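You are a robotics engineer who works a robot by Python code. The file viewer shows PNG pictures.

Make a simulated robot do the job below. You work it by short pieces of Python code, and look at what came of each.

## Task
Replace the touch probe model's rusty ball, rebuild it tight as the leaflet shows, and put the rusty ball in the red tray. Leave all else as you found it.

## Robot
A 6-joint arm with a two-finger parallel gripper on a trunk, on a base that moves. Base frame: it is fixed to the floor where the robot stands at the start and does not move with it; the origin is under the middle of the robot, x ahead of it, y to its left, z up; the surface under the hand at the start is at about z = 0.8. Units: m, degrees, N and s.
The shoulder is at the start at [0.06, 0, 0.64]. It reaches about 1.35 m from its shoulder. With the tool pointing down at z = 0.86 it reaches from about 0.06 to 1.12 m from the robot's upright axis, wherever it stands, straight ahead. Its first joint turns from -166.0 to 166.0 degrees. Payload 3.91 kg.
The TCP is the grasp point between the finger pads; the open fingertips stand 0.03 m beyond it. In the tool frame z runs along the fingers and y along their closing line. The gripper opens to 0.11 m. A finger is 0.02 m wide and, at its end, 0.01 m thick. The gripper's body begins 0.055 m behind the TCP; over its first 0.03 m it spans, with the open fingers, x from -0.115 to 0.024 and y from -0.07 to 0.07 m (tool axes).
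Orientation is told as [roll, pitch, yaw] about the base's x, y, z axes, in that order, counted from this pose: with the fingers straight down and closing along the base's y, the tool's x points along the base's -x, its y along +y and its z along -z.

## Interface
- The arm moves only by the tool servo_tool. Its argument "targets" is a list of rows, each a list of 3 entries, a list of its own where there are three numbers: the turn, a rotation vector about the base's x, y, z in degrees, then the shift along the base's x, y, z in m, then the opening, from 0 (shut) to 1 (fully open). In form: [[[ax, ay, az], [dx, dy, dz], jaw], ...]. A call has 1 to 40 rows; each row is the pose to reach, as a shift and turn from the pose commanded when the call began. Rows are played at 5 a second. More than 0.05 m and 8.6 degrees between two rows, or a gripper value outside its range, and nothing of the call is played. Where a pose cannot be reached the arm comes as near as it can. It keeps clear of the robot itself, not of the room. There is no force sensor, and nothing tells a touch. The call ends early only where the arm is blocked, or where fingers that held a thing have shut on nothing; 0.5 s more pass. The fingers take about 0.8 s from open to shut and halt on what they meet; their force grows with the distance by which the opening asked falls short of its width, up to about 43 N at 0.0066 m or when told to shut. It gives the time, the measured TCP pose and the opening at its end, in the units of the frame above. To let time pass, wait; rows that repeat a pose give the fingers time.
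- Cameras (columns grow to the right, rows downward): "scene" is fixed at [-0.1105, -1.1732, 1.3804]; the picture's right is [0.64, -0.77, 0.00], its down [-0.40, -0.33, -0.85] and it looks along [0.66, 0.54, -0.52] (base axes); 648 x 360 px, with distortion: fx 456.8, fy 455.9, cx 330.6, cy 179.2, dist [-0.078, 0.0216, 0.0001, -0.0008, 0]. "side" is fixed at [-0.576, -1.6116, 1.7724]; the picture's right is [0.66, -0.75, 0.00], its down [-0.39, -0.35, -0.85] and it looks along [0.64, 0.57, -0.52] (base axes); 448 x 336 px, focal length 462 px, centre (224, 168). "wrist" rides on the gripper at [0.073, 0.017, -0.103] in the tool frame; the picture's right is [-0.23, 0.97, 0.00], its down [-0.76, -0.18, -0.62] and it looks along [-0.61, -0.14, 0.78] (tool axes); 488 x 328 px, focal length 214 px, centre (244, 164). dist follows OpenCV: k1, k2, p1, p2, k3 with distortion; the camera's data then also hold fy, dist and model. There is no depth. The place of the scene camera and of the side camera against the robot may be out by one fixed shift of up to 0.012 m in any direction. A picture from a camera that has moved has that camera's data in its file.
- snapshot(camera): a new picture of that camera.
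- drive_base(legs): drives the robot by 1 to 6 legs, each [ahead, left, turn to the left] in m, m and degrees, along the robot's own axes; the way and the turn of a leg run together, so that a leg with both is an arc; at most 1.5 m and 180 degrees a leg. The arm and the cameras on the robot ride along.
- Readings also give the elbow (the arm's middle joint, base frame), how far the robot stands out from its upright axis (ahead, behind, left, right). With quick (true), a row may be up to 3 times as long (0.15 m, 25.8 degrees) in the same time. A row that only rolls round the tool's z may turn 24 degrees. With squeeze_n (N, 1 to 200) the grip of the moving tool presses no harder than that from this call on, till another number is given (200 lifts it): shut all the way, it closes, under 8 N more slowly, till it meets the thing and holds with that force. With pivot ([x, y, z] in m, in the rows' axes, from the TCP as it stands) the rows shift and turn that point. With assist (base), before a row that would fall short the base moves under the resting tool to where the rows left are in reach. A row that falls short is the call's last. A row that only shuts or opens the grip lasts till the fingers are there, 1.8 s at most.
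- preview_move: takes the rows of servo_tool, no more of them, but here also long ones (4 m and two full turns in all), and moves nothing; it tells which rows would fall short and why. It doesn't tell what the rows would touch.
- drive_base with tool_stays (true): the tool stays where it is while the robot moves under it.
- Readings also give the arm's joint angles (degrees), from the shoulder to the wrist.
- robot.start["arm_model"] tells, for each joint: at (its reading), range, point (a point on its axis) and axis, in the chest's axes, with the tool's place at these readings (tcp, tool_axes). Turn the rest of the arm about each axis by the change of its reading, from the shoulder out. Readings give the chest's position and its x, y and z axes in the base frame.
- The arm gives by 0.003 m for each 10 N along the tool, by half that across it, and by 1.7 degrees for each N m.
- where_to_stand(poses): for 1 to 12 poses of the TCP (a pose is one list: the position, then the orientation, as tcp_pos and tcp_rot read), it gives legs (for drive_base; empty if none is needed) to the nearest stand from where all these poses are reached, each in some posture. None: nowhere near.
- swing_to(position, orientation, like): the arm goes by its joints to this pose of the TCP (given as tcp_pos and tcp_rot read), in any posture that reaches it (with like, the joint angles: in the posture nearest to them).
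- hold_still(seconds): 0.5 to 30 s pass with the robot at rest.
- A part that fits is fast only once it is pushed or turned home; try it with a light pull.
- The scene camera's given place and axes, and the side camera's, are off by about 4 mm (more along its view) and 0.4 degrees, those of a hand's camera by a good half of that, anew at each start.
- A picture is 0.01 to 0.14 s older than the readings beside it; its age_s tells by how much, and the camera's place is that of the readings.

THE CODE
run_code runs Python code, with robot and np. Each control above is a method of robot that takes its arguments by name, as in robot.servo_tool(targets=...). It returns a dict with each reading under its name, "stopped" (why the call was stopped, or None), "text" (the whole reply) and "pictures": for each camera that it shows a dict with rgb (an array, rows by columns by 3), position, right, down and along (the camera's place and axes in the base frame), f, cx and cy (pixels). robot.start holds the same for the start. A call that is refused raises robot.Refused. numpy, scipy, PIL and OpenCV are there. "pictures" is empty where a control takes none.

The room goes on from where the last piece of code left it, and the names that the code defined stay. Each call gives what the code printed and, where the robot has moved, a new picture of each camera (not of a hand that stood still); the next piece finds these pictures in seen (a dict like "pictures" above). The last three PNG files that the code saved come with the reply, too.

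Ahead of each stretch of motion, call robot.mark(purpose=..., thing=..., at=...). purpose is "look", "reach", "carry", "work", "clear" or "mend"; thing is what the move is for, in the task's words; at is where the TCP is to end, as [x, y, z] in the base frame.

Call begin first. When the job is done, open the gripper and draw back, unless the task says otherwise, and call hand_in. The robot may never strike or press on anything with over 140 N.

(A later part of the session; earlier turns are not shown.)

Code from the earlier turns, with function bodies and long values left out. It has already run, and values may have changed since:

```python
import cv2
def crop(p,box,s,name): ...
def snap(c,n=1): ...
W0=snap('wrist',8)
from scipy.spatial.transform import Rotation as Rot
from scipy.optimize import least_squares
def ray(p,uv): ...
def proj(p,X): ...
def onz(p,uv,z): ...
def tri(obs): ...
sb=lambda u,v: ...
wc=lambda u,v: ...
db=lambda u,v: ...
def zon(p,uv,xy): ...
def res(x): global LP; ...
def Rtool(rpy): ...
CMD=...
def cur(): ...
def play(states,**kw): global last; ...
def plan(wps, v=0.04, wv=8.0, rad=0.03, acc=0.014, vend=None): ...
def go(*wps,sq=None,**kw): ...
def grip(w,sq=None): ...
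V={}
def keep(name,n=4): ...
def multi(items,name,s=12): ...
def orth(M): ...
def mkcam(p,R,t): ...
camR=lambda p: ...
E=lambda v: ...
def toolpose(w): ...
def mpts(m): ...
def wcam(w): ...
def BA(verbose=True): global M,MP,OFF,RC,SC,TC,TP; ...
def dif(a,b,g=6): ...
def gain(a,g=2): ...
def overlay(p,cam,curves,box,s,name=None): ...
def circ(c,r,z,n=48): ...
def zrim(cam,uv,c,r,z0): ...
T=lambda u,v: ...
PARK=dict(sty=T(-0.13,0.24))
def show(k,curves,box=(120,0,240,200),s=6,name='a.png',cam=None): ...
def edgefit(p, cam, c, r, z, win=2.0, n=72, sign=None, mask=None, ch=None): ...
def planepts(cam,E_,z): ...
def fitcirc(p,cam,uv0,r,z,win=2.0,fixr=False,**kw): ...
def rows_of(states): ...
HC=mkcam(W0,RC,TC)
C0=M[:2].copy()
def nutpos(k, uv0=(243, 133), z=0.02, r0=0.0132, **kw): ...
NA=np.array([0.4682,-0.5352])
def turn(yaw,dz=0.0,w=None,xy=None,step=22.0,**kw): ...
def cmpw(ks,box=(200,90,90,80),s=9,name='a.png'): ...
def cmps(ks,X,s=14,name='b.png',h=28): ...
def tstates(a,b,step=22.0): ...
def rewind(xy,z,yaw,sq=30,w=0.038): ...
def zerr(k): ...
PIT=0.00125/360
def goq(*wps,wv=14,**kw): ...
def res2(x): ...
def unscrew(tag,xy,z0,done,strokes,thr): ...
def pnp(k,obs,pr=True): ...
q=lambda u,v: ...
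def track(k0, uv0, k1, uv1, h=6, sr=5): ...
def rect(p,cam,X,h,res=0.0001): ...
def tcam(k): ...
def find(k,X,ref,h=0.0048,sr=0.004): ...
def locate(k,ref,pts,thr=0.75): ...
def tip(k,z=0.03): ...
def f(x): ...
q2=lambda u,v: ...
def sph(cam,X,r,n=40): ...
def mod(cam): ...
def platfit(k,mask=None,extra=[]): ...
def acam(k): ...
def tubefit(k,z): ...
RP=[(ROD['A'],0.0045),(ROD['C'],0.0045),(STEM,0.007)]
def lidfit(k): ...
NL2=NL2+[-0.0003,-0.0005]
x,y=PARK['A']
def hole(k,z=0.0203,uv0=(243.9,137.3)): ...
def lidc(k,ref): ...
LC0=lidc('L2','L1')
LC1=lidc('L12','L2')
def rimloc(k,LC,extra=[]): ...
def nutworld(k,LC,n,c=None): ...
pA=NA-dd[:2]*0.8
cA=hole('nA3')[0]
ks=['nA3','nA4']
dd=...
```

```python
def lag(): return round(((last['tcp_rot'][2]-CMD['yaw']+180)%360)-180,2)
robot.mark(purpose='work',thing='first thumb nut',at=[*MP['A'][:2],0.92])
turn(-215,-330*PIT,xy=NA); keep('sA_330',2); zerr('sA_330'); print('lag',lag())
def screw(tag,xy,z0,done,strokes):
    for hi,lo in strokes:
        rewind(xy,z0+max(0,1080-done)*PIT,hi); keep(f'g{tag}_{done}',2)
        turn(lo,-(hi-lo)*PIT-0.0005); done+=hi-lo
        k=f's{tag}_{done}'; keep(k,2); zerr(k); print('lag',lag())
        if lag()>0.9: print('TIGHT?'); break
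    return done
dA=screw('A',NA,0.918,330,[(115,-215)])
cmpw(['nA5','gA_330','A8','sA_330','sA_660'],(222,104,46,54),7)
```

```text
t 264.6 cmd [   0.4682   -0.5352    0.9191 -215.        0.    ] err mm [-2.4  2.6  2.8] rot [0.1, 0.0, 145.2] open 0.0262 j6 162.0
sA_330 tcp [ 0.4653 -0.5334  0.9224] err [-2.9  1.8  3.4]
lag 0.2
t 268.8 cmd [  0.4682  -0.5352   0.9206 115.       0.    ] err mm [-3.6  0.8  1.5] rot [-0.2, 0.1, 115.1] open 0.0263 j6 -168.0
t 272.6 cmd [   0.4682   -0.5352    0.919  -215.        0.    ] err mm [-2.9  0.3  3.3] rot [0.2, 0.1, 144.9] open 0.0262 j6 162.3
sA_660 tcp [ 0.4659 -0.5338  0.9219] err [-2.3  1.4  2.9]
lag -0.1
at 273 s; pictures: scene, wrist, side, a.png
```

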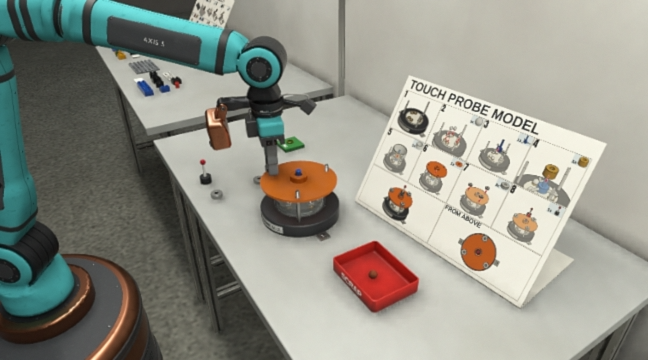

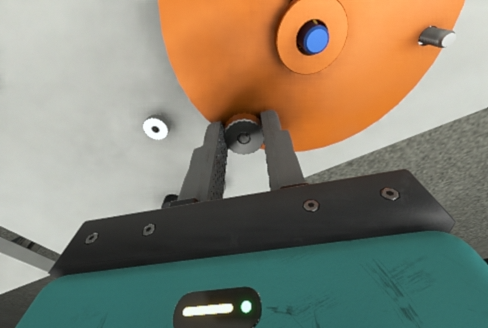

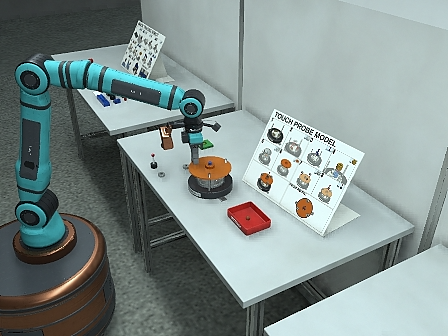

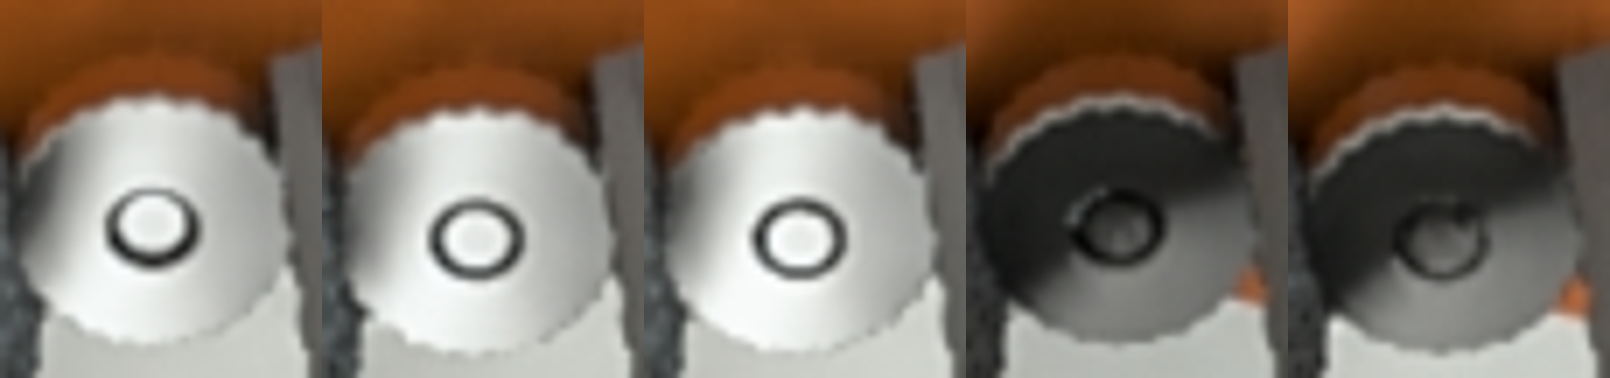

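```python
dA=screw('A',NA,0.918,dA,[(115,-185)])
def phase(k,n=24):
    from scipy.ndimage import map_coordinates
    w=V[k]['w']; c=PC; a=np.radians(np.r_[np.arange(-45,45,1.0),np.arange(135,225,1.0)]); out=0
    I=0
    for r in (0.0128,0.0132,0.0136):
        P=proj(HC,np.c_[c[0]+r*np.cos(a),c[1]+r*np.sin(a),np.full(len(a),0.0203)])-0.5; I=I+map_coordinates(w['rgb'][...,2].astype(float),[P[:,1],P[:,0]],order=3)
    return [round(float(np.degrees(np.angle(((J-np.polyval(np.polyfit(b,J,4),b))*np.exp(-1j*n*b)).sum()))/n),1) for J,b in ((I[:90],a[:90]),(I[90:],a[90:]))]
rewind(NA,0.9184,115); keep('gA_960'); PC=hole('gA_960')[0]; print(phase('gA_960')); ks=['gA_960']
for yaw in (55,20,-12):
    turn(yaw,-0.0003,step=12); k=f'tA{yaw}'; keep(k); zerr(k); print('lag',lag(),phase(k)); ks.append(k)
    if lag()>0.7: break
cmpw(ks,(222,104,46,54),9)
```

```text
t 276.8 cmd [  0.4682  -0.5352   0.9195 115.       0.    ] err mm [-3.2 -0.1  2.9] rot [-0.2, 0.0, 115.1] open 0.0263 j6 -168.0
t 280.4 cmd [   0.4682   -0.5352    0.9179 -185.        0.    ] err mm [-2.3  2.9  2.4] rot [-0.1, 0.1, 175.0] open 0.0262 j6 132.1
sA_960 tcp [ 0.466  -0.5327  0.92  ] err [-2.2  2.5  2.1]
lag 0.0
t 284.6 cmd [  0.4682  -0.5352   0.9184 115.       0.    ] err mm [-2.2  2.1  2.1] rot [0.1, 0.1, 114.9] open 0.0263 j6 -167.9
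gA_960 hole uv [244.1 139. ] tool [-1.98 -0.14] r 4.63 world [-0.71  1.85] 48 0.07
[1.6, -1.1]
t 286.4 cmd [ 0.4682 -0.5352  0.9181 55.      0.    ] err mm [-3.3  1.1  0.9] rot [0.1, 0.2, 54.8] open 0.0262 j6 -107.6
tA55 tcp [ 0.4649 -0.5344  0.9199] err [-3.3  0.8  1.8]
lag -0.2 [1.3, -5.4]
t 287.7 cmd [ 0.4682 -0.5352  0.9178 20.      0.    ] err mm [-3.7  1.5  1. ] rot [0.1, 0.1, 19.9] open 0.0262 j6 -72.8
tA20 tcp [ 0.4643 -0.534   0.9188] err [-3.9  1.2  1. ]
lag -0.1 [3.9, 6.1]
t 289.1 cmd [  0.4682  -0.5352   0.9175 -12.       0.    ] err mm [-3.3  3.1  2.5] rot [0.1, 0.1, -11.9] open 0.0262 j6 -41.0
tA-12 tcp [ 0.4646 -0.5334  0.9205] err [-3.6  1.8  3. ]
lag 0.1 [1.6, -6.7]
at 289 s; pictures: scene, wrist, side, a.png
```

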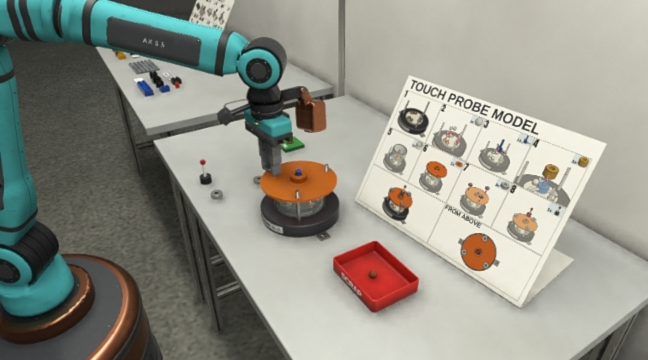

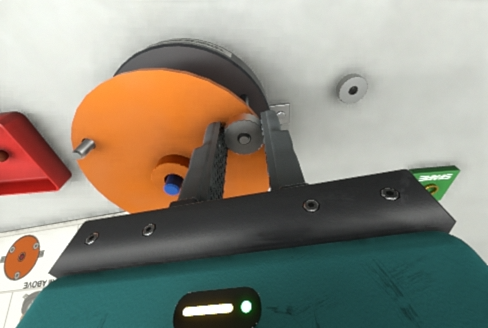

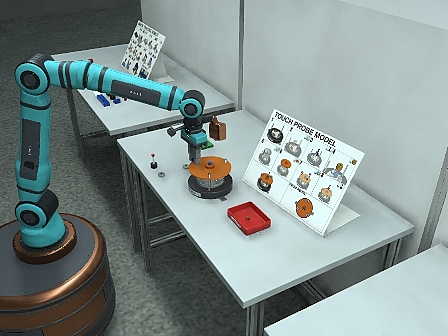

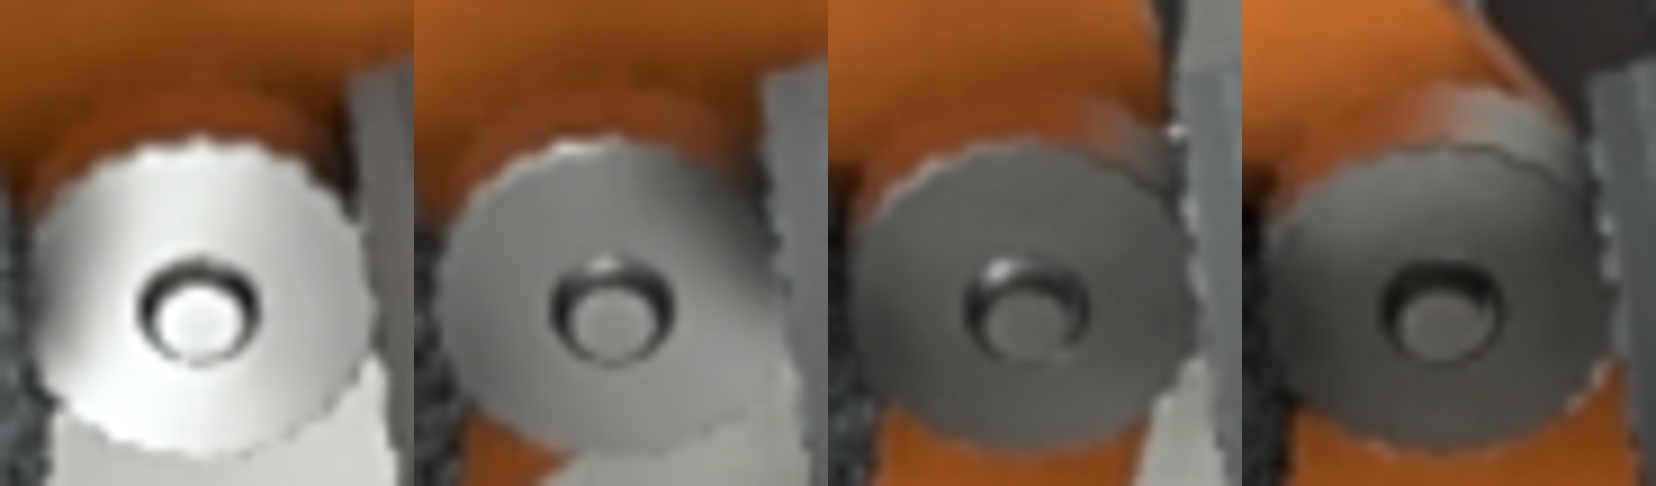

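```python
ks=['tA-12']
for yaw in (-34,-56):
    turn(yaw,0,step=11); k=f'tA{yaw}'; keep(k); zerr(k); j=last['joint angles']; print('lag',lag(),'jsum',round(-(j[0]+j[-1])-yaw,2),phase(k)); ks.append(k)
    if lag()>0.7: break
multi([(gain(V[k]['w'],1.8),(222,108,46,50)) for k in ks],'a.png',12)
```

```text
t 290.2 cmd [  0.4682  -0.5352   0.9175 -34.       0.    ] err mm [-3.2  3.4  2.5] rot [0.2, 0.2, -34.1] open 0.0262 j6 -18.8
tA-34 tcp [ 0.465  -0.5326  0.9193] err [-3.2  2.6  1.8]
lag -0.1 jsum -0.1 [-0.8, 4.6]
t 291.4 cmd [  0.4682  -0.5352   0.9175 -56.       0.    ] err mm [-2.2  3.5  2. ] rot [0.0, 0.1, -56.1] open 0.0262 j6 3.2
tA-56 tcp [ 0.4651 -0.5326  0.9198] err [-3.1  2.6  2.3]
lag -0.1 jsum 0.0 [-5.2, 1.7]
at 291 s; pictures: scene, wrist, side, a.png
```

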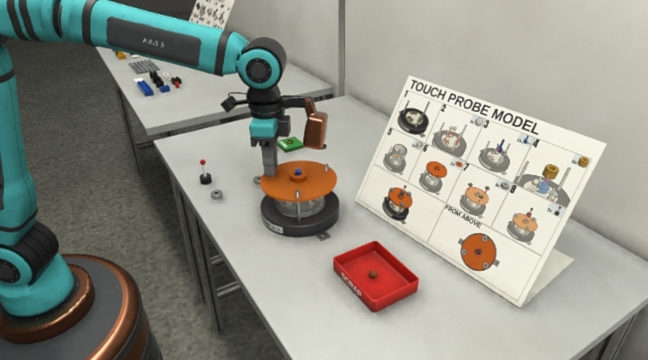

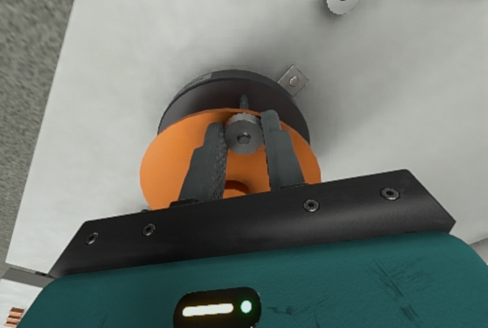

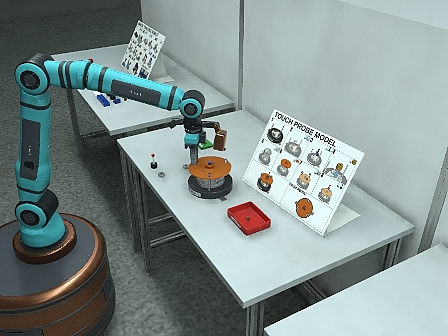

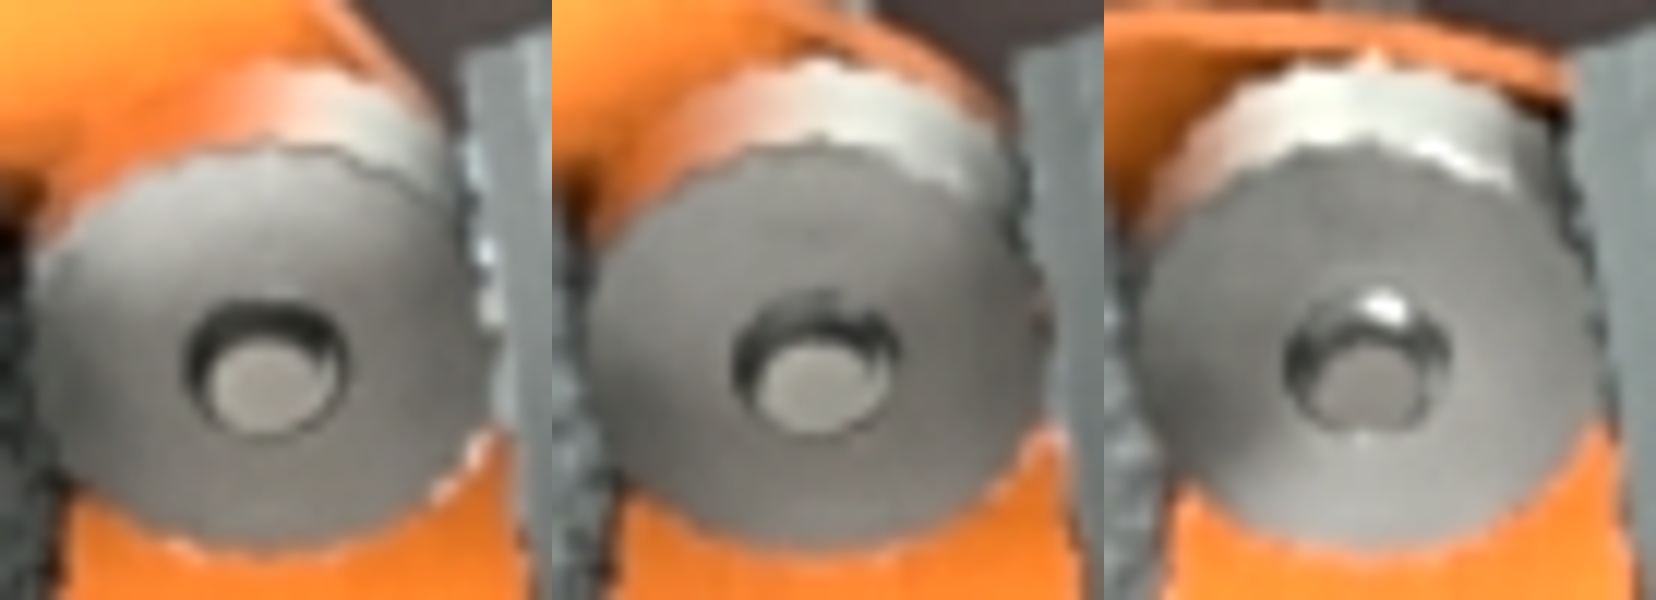

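```python
ks=['tA-56']
for yaw in (-93,-130):
    turn(yaw,0,step=12.5); k=f'tA{yaw}'; keep(k); zerr(k); j=last['joint angles']; print('lag',lag(),'jsum',round(-(j[0]+j[-1])-yaw,2),phase(k)); ks.append(k)
    if lag()>0.6: break
multi([(gain(V[k]['w'],1.8),(222,108,46,50)) for k in ks],'a.png',12)
```

```text
t 292.7 cmd [  0.4682  -0.5352   0.9175 -93.       0.    ] err mm [-1.7  3.6  1.9] rot [0.0, 0.1, -92.7] open 0.0262 j6 39.9
tA-93 tcp [ 0.4655 -0.5317  0.9196] err [-2.7  3.5  2.1]
lag 0.3 jsum 0.3 [2.1, 1.9]
t 294.0 cmd [   0.4682   -0.5352    0.9175 -130.        0.    ] err mm [-2.7  2.3  0.9] rot [-0.1, 0.1, -130.0] open 0.0262 j6 77.1
tA-130 tcp [ 0.4656 -0.5326  0.9188] err [-2.6  2.6  1.3]
lag 0.0 jsum 0.1 [5.2, 1.6]
at 294 s; pictures: scene, wrist, side, a.png
```

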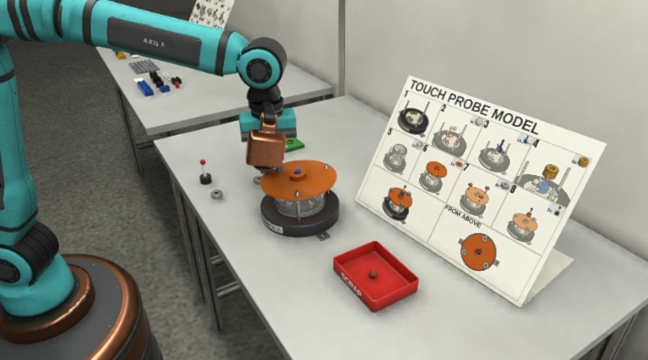

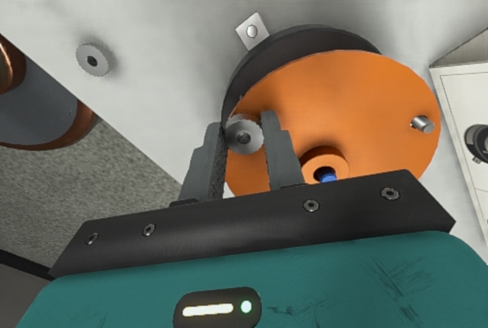

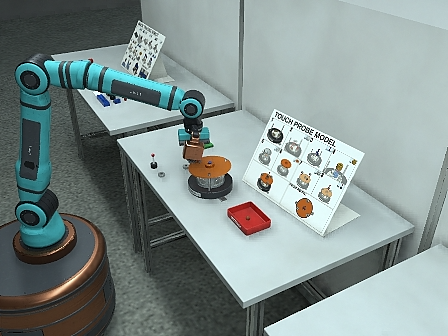

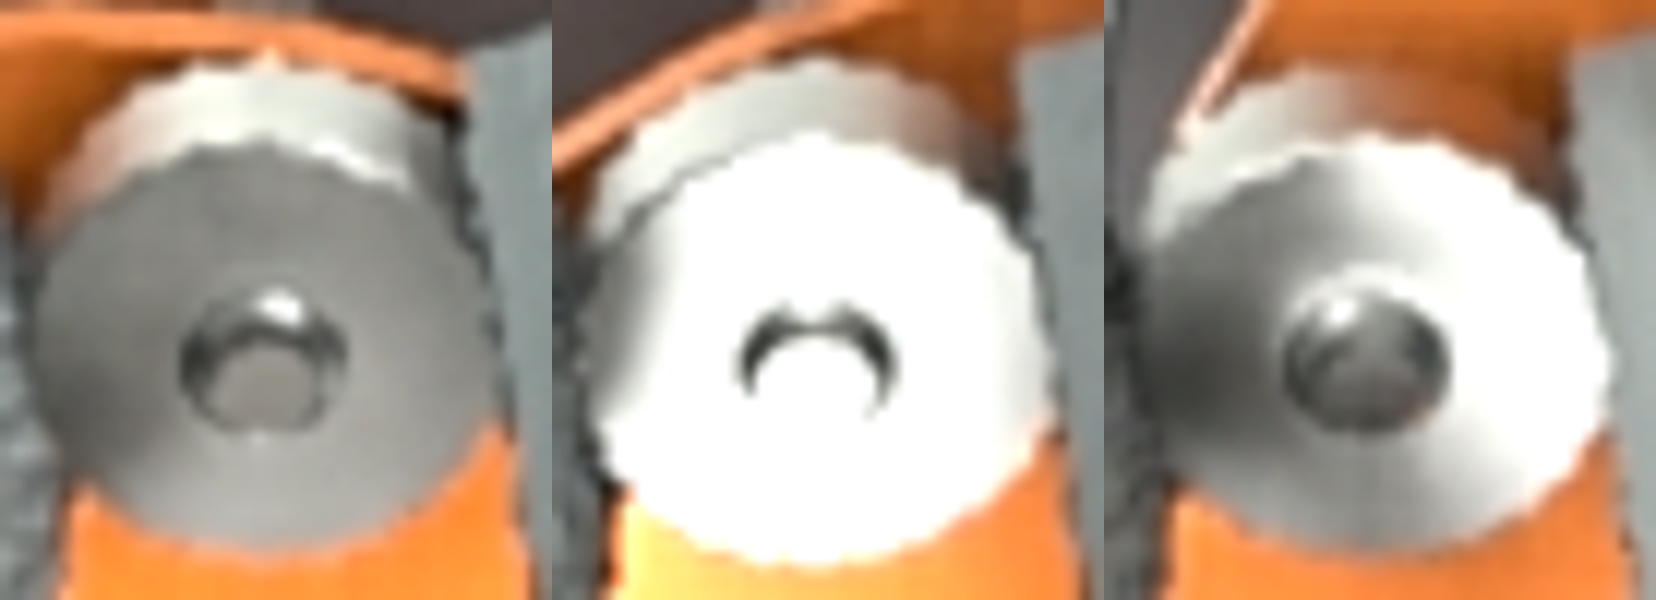

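```python
def protr(k,pr=True):
    w=V[k]['w']; g=w['rgb'].astype(float).mean(2)
    ct,rt,uvt,n,e=fitcirc(w,HC,(244,138.2),0.0030,0.0203,win=1.6,sign=-1,n=48)
    cn,rn,uvn,n2,e2=fitcirc(w,HC,(244,138),0.0133,0.0203,win=2,sign=-1,ch=(0,0,1),n=180,fixr=True,mask=lambda q:q[1]<127)
    h=(cn[0]-ct[0])*(0.0203-TC[2])/TC[0]
    if pr: print(k,'stud',np.round(uvt,2),round(rt*1000,2),n,'nut',np.round(uvn,2),n2,'protrusion mm',round(h*1000,2))
    return h
for k in ('A6','A8','A_990','B_330','B_660','B_990','C_330','C_660','C_990','nA5','gA_330','gA_660','gA_960','tA-93'): protr(k)
multi([(V[k]['w'],(230,124,28,28)) for k in ('A6','gA_660','gA_960','tA-93')],'a.png',15)
multi([(gain(V[k]['w'],1.8),(222,104,46,50)) for k in ('A4','tA-34','tA-56')],'b.png',12)
```

```text
A6 stud [244.02 138.39] 3.06 48 nut [243.6  137.41] 54 protrusion mm 1.36
A8 stud [244.32 138.29] 3.08 48 nut [244.15 137.94] 52 protrusion mm 0.49
A_990 stud [243.82 136.79] 3.03 48 nut [243.27 136.9 ] 56 protrusion mm 0.0
B_330 stud [243.78 138.31] 3.11 48 nut [244.25 137.54] 54 protrusion mm 0.86
B_660 stud [243.81 137.77] 3.11 48 nut [244.45 137.64] 54 protrusion mm 0.0
B_990 stud [243.97 138.28] 3.12 48 nut [244.58 138.54] 50 protrusion mm -0.49
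C_330 stud [243.63 137.97] 3.12 48 nut [243.09 137.06] 56 protrusion mm 1.29
C_660 stud [243.77 136.87] 3.09 48 nut [243.29 136.89] 56 protrusion mm 0.09
C_990 stud [243.92 137.25] 3.08 48 nut [243.39 137.88] 52 protrusion mm -0.67
nA5 stud [243.77 136.12] 3.07 48 nut [243.21 136.39] 58 protrusion mm -0.19
gA_330 stud [244.13 138.25] 3.11 48 nut [243.87 137.94] 52 protrusion mm 0.47
gA_660 stud [244.15 138.88] 3.12 48 nut [243.91 137.89] 52 protrusion mm 1.33
gA_960 stud [244.18 139.62] 3.05 48 nut [243.99 137.95] 52 protrusion mm 2.19
tA-93 stud [244.   140.14] 2.98 41 nut [244.92 138.57] 50 protrusion mm 1.78
at 294 s; pictures: a.png, b.png
```

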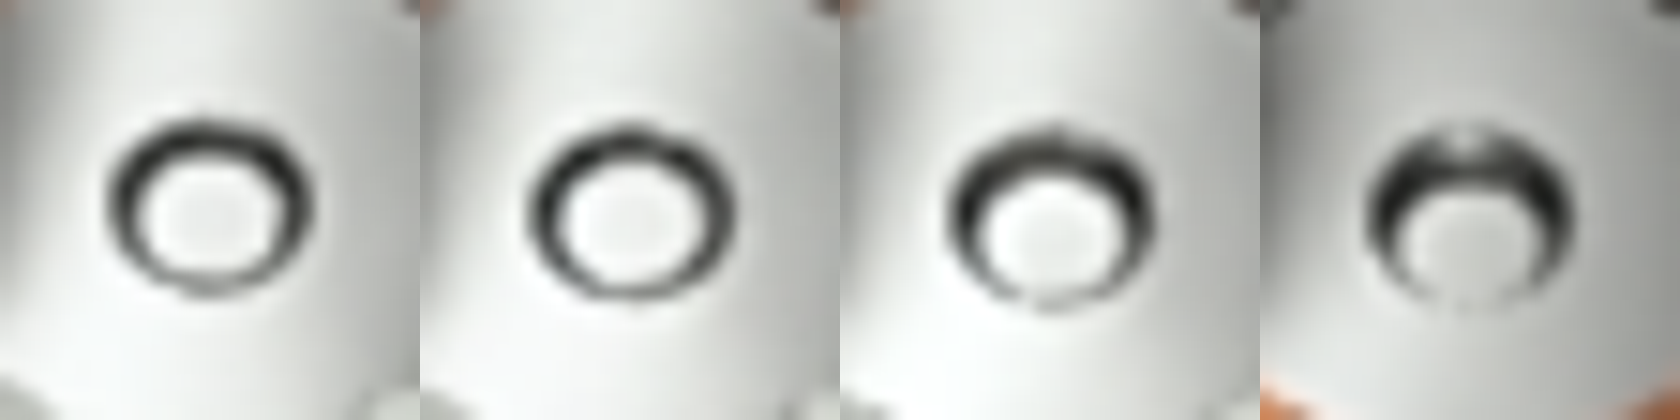

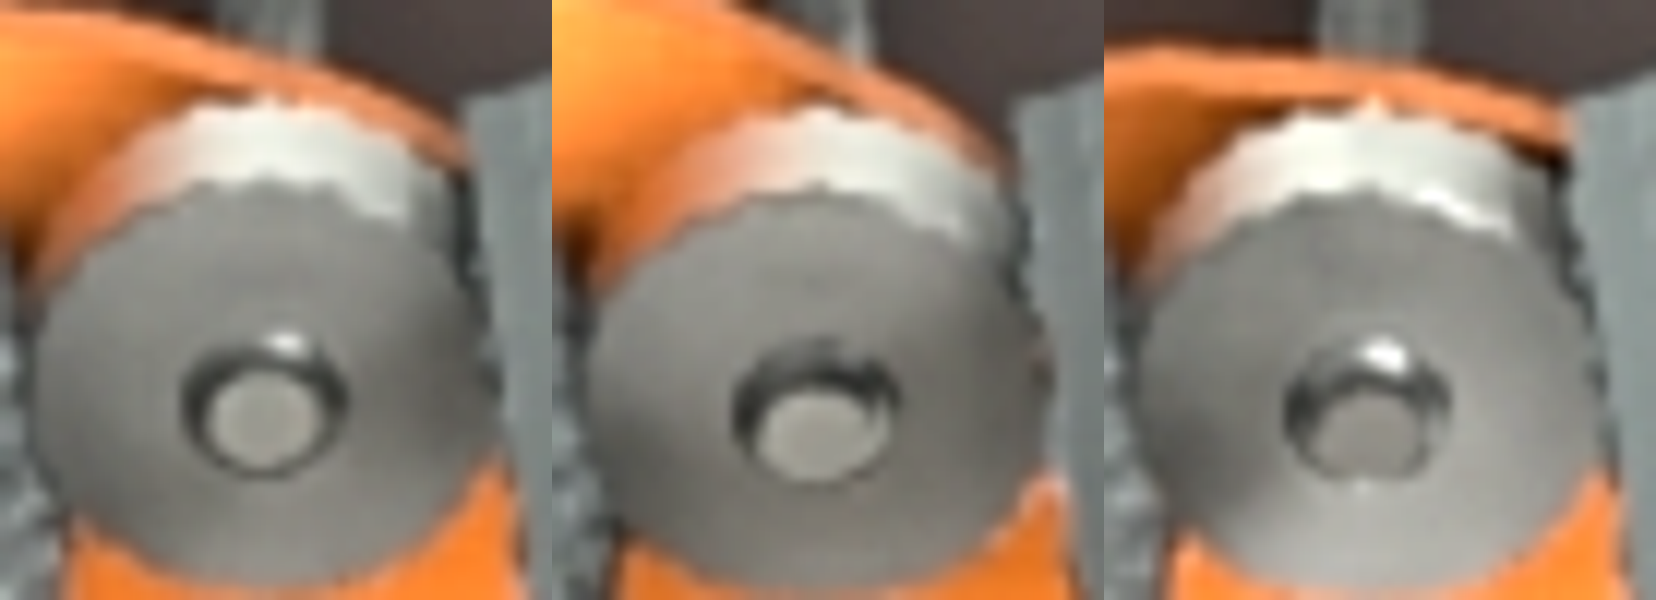

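```python
import inspect
print(cur()); print(list(V.keys()))
```

```text
[   0.4682   -0.5352    0.9175 -130.        0.    ]
['0', '1', '2', '3', '4', '5', '6', 'sty_down', 'sty_rel', 'A1', 'A2', 'A3', 'A4', 'A5', 'A6', 'A7', 'A8', 'A_990', 'A_1320', 'A_up', 'A_down', 'A_rel', 'B1', 'B2', 'B_330', 'B_660', 'B_990', 'B_1160', 'B_up', 'B_down', 'B_rel', 'C1', 'C2', 'C_330', 'C_660', 'C_990', 'C_1160', 'C_down', 'C_rel', 'L1', 'L2', 'L3', 'L4', 'L5', 'L_down', 'L_rel', 'T1', 'T2', 'T3', 'T4', 'T5', 'T_down', 'T_down2', 'T_rel', 'T_rel2', 'K1', 'K2', 'K3', 'K_down', 'K_down2', 'K_rel', 'R1', 'R2', 'R3', 'R4', 'R5', 'R6', 'R7', 'S1', 'S2', 'S3', 'S4', 'S5', 'S6', 'S7', 'K4', 'K5', 'K6', 'K7', 'K8', 'T6', 'T7', 'T8', 'T9', 'T10', 'T11', 'T12', 'T13', 'T14', 'L6', 'L7', 'L8', 'L9', 'L10', 'L11', 'L12', 'nA1', 'nA2', 'nA3', 'nA4', 'nA5', 'sA_330', 'gA_330', 'sA_660', 'gA_660', 'sA_960', 'gA_960', 'tA55', 'tA20', 'tA-12', 'tA-34', 'tA-56', 'tA-93', 'tA-130']
at 294 s; pictures: none, as the robot has not moved
```

```python
robot.mark(purpose='work',thing='thumb nut',at=[0.4682,-0.5352,0.9175])
turn(-215,0.0,step=15)
keep('tA-215'); zerr('tA-215'); print(lag())
for k in ['A2','A3','tA-215']:
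    print(k,V[k]['w']['cmd'],V[k]['w']['rot'],V[k]['w']['open']); zerr(k)
    try: protr(k)
    except Exception as e: print(e)
cmpw(['A2','A3','tA-215'],(194,85,100,100),6)
```

```text
t 295.9 cmd [   0.4682   -0.5352    0.9175 -215.        0.    ] err mm [-2.5  2.   2.5] rot [0.0, 0.3, 145.5] open 0.0266 j6 161.7
tA-215 tcp [ 0.4658 -0.5332  0.919 ] err [-2.4  2.   1.5]
0.5
A2 [   0.4682   -0.5338    0.918  -215.        0.042 ] [  0.4  -0.1 145. ] 0.0429
A2 tcp [ 0.4665 -0.5317  0.9204] err [-1.7  2.1  2.4]
A2 stud [245.09 138.42] 2.7 24 nut [244.95 134.89] 41 protrusion mm 4.5
A3 [   0.4682   -0.5352    0.918  -215.        0.    ] [ -0.1  -0.1 145.2] 0.0265
A3 tcp [ 0.4662 -0.5335  0.9199] err [-2.   1.7  1.9]
A3 stud [243.89 138.82] 2.94 21 nut [243.83 136.76] 50 protrusion mm 2.64
tA-215 [   0.4682   -0.5352    0.9175 -215.        0.    ] [  0.    0.3 145.5] 0.0266
tA-215 tcp [ 0.4658 -0.5332  0.919 ] err [-2.4  2.   1.5]
tA-215 stud [243.43 136.8 ] 3.15 34 nut [243.92 137.14] 53 protrusion mm -0.56
at 296 s; pictures: scene, wrist, side, a.png
```

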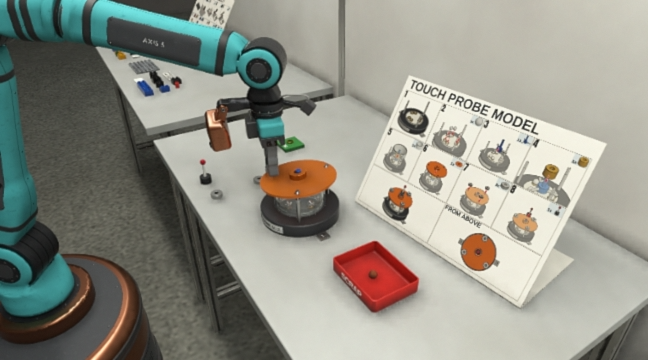

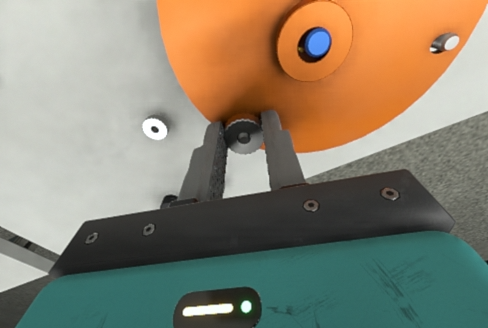

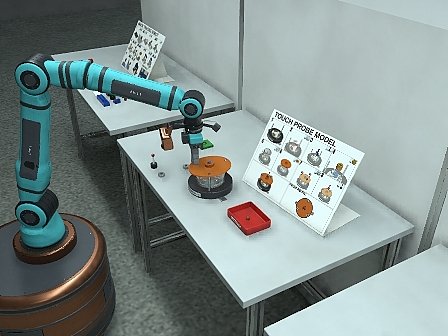

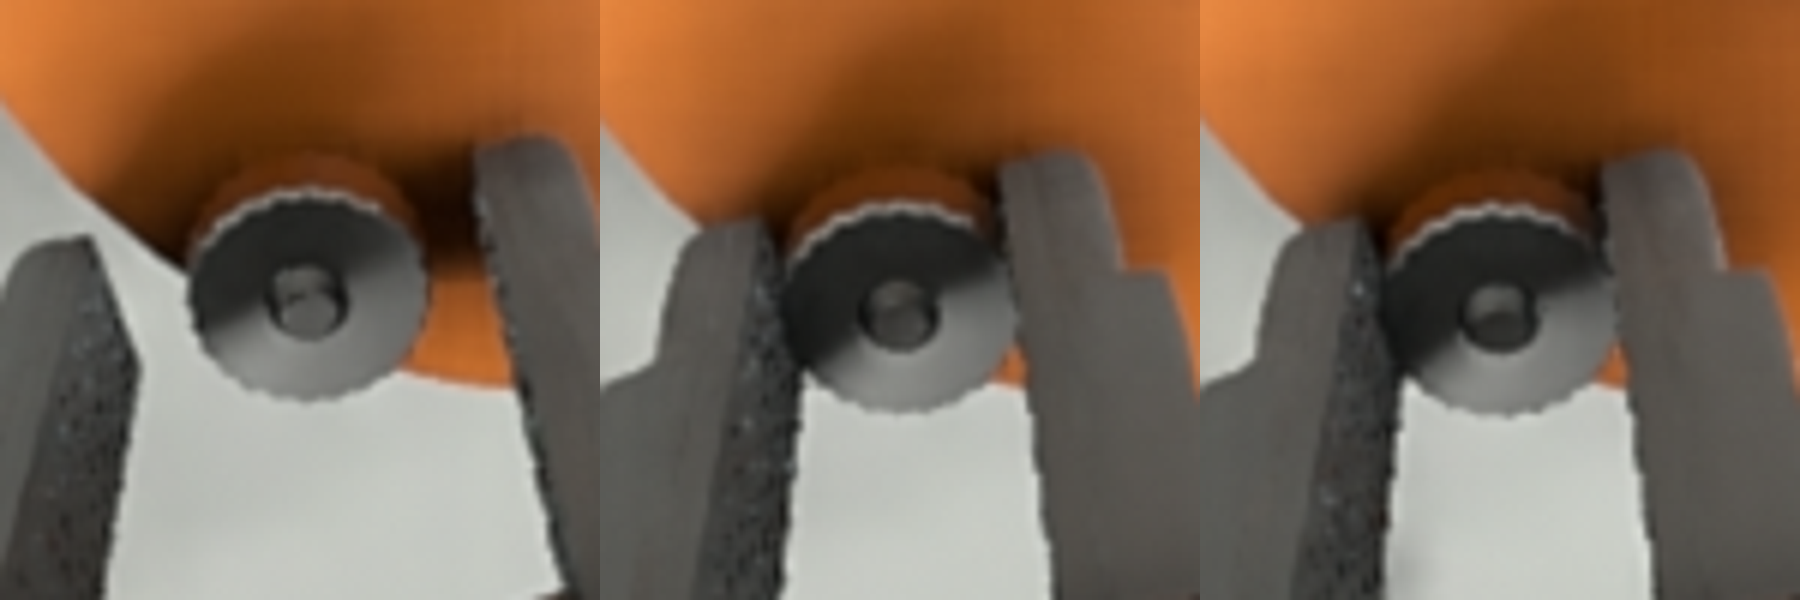

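```python
keep('tA-215b',12)
from PIL import Image
def zoomg(ks,box,s,name,g=2.2):
    ims=[]
    for k in ks:
        a=V[k]['w']['rgb'].astype(np.float32)[box[1]:box[1]+box[3],box[0]:box[0]+box[2]]
        a=cv2.resize(a,None,fx=s,fy=s,interpolation=cv2.INTER_CUBIC)*g
        ims.append(np.clip(a,0,255).astype(np.uint8))
    Image.fromarray(np.hstack(ims)).save(name)
zoomg(['A3','tA-215b'],(219,108,50,52),16,'a.png')
zoomg(['sA_330','sA_660','sA_960'],(219,108,50,52),12,'b.png')
print([V[k]['w']['cmd'] for k in ['sA_330','sA_660','sA_960','A4','A5','A6','A7','A8']])
cmps(['A3','tA-215b'],MP['A'],14,'c.png')
```

```text
[array([   0.4682,   -0.5352,    0.9191, -215.    ,    0.    ]), array([   0.4682,   -0.5352,    0.919 , -215.    ,    0.    ]), array([   0.4682,   -0.5352,    0.9179, -185.    ,    0.    ]), array([  0.4682,  -0.5352,   0.919 , -45.    ,   0.    ]), array([  0.4682,  -0.5352,   0.923 , -45.    ,   0.    ]), array([  0.4682,  -0.5352,   0.9218, 115.    ,   0.    ]), array([   0.4682,   -0.5352,    0.9193, -215.    ,    0.    ]), array([  0.4682,  -0.5352,   0.9233, 115.    ,   0.    ])]
at 296 s; pictures: a.png, b.png, c.png
```

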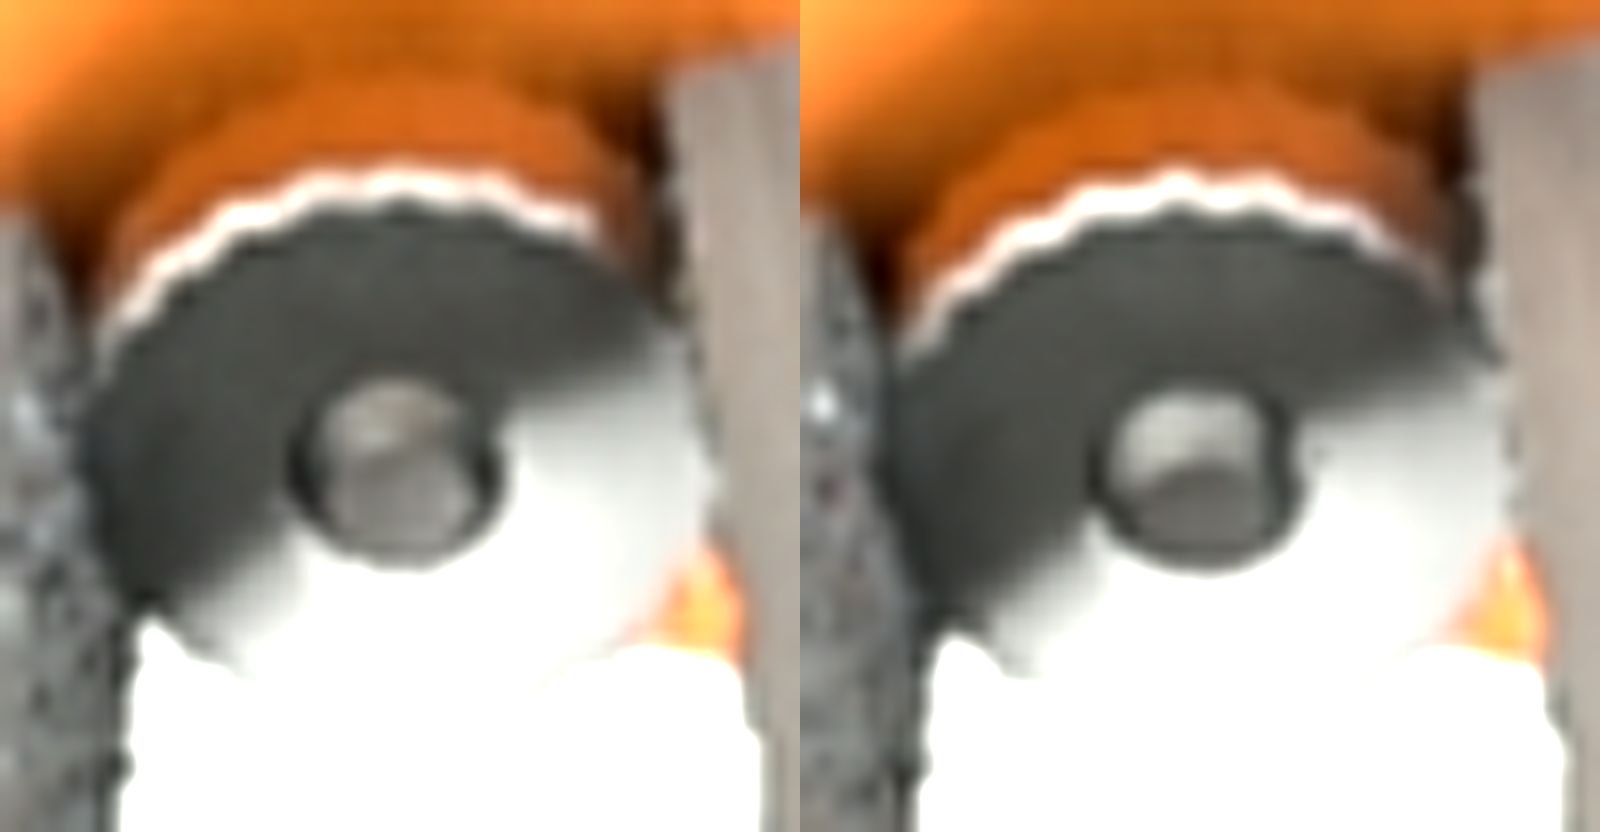

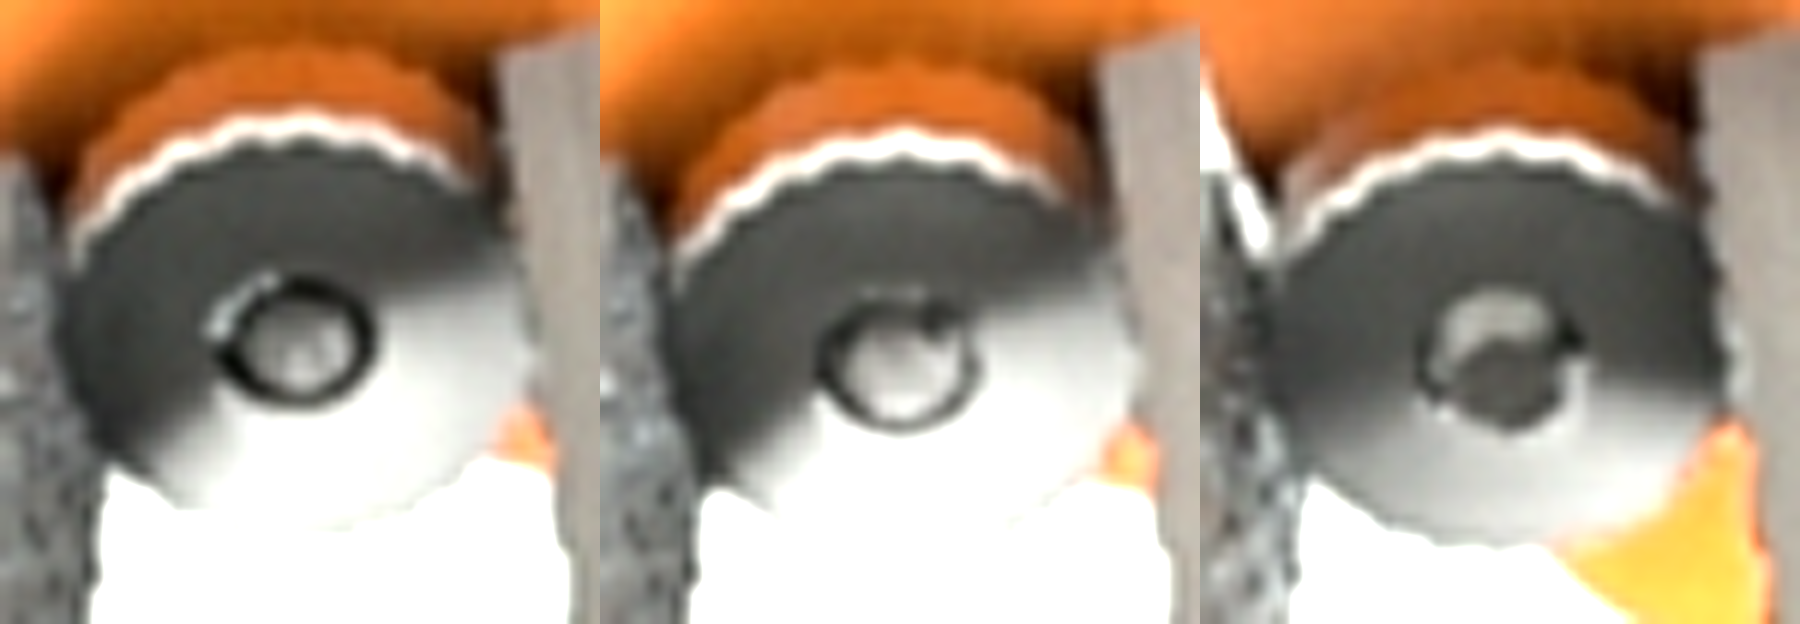

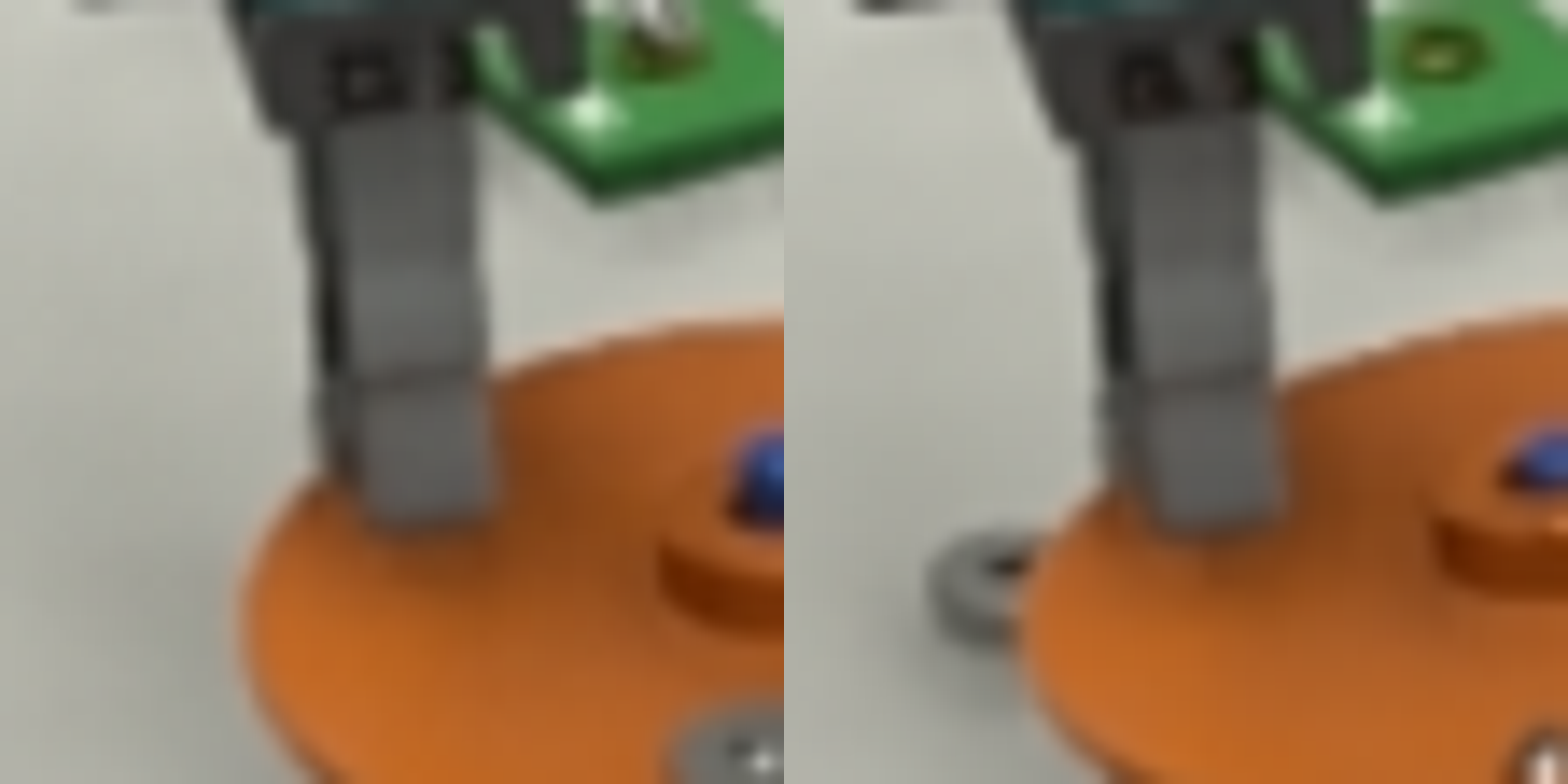

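```python
zoomg(['gA_960','tA55','tA20','tA-12'],(219,108,50,52),9,'a.png',1.7)
zoomg(['tA-56','tA-93','tA-130','tA-215b'],(219,108,50,52),9,'b.png',1.7)
for k in ['sA_330','sA_660','sA_960','gA_960','tA55','tA20','tA-12','tA-34','tA-56','tA-93','tA-130','tA-215','tA-215b']:
    w=V[k]['w']; R,t=toolpose(w); Rc=Rtool([0,0,w['cmd'][3]])
    from scipy.spatial.transform import Rotation as Ro
    print(k,w['cmd'][3],w['rot'],w['open'],np.round(Ro.from_matrix(R@Rc.T).as_rotvec(degrees=True),2))
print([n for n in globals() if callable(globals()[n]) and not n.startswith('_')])
```

```text
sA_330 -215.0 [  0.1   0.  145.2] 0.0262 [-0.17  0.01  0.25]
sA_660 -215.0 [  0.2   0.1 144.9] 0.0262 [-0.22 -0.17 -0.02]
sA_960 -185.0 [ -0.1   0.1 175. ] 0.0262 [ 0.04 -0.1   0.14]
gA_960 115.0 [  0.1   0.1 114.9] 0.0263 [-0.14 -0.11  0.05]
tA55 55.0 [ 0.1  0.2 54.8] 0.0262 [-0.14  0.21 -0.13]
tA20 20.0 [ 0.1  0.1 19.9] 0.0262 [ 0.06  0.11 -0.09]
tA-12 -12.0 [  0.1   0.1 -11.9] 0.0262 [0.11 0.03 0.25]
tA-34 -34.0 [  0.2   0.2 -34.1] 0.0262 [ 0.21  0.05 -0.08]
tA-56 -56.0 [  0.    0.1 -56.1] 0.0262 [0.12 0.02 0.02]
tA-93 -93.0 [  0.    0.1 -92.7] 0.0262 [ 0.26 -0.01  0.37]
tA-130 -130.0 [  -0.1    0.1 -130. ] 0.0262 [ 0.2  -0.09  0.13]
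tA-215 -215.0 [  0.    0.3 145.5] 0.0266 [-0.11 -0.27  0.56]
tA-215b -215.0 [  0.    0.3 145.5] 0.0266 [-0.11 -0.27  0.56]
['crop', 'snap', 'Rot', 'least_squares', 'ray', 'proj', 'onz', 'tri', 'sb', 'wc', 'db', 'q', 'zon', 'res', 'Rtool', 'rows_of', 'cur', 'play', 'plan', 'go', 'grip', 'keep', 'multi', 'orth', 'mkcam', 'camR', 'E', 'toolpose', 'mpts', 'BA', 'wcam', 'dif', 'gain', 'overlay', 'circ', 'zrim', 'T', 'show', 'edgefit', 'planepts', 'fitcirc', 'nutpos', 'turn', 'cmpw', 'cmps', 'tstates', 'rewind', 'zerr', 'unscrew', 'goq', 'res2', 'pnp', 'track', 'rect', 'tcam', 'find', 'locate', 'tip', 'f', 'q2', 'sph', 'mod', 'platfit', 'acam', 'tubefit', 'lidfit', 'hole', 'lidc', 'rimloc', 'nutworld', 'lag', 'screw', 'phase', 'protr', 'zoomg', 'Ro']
at 296 s; pictures: a.png, b.png
```

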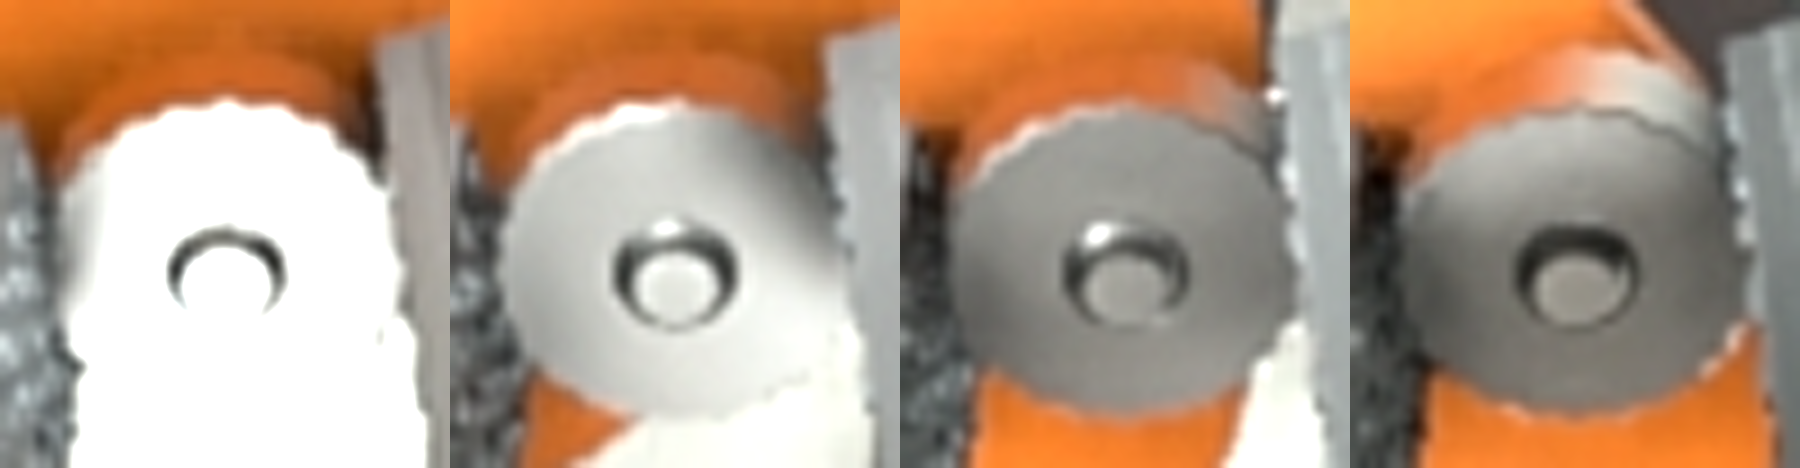

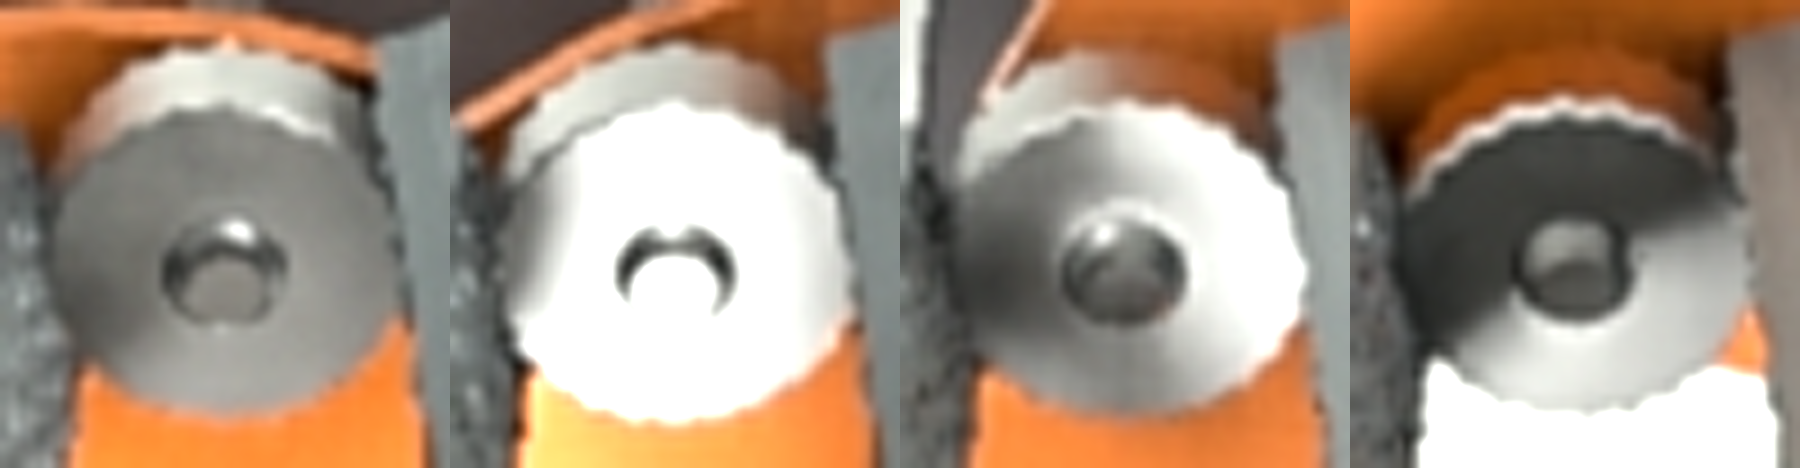

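```python
print(robot.start['arm_model']['joints'][-1] if 'joints' in robot.start['arm_model'] else robot.start['arm_model'])
for k in ['A3','A4','A6','A7','sA_330','sA_660','sA_960','gA_960','tA-93','tA-130','tA-215','tA-215b']:
    try: print(k,V[k]['w']['open'],phase(k))
    except Exception as e: print(k,e)
```

```text
{'at': [54.59, -3.91, 0.0, 100.28, 0.03, 83.58, -54.6], 'range': [[-164.0, 164.0], [-84.0, 118.0], [0.0, 0.0], [2.0, 147.0], [-164.0, 164.0], [-115.0, 115.0], [-172.0, 172.0]], 'point': [[-0.001, 0.0007, -0.1494], [-0.0013, 0.0009, 0.0006], [-0.0086, 0.011, 0.178], [0.0009, -0.0029, 0.5952], [0.1046, -0.1489, 0.6221], [0.319, -0.4504, 0.5817], [0.3192, -0.4505, 0.5117]], 'axis': [[0.002, -0.0014, -1.0], [0.8151, 0.5794, 0.0008], [0.0, 0.0, 0.0], [0.8151, 0.5794, 0.0008], [0.576, -0.8102, -0.1088], [0.8151, 0.5793, 0.0012], [0.0028, -0.0018, -1.0]], 'slides': [False, False, False, False, False, False, False], 'tcp': [0.3196, -0.4508, 0.3767], 'tool_axes': [[-1.0, -0.0001, -0.0028], [-0.0001, 1.0, -0.0018], [0.0028, -0.0018, -1.0]]}
A3 0.0265 [-7.1, 6.7]
A4 0.0265 [-2.3, 1.8]
A6 0.0265 [1.9, -4.0]
A7 0.0265 [7.4, -5.8]
sA_330 0.0262 [6.2, -3.5]
sA_660 0.0262 [-6.9, -6.7]
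sA_960 0.0262 [-6.1, -6.4]
gA_960 0.0263 [1.6, -1.1]
tA-93 0.0262 [2.1, 1.9]
tA-130 0.0262 [5.2, 1.6]
tA-215 0.0266 [-1.8, -0.2]
tA-215b 0.0266 [-1.8, -0.2]
at 296 s; pictures: none, as the robot has not moved
```

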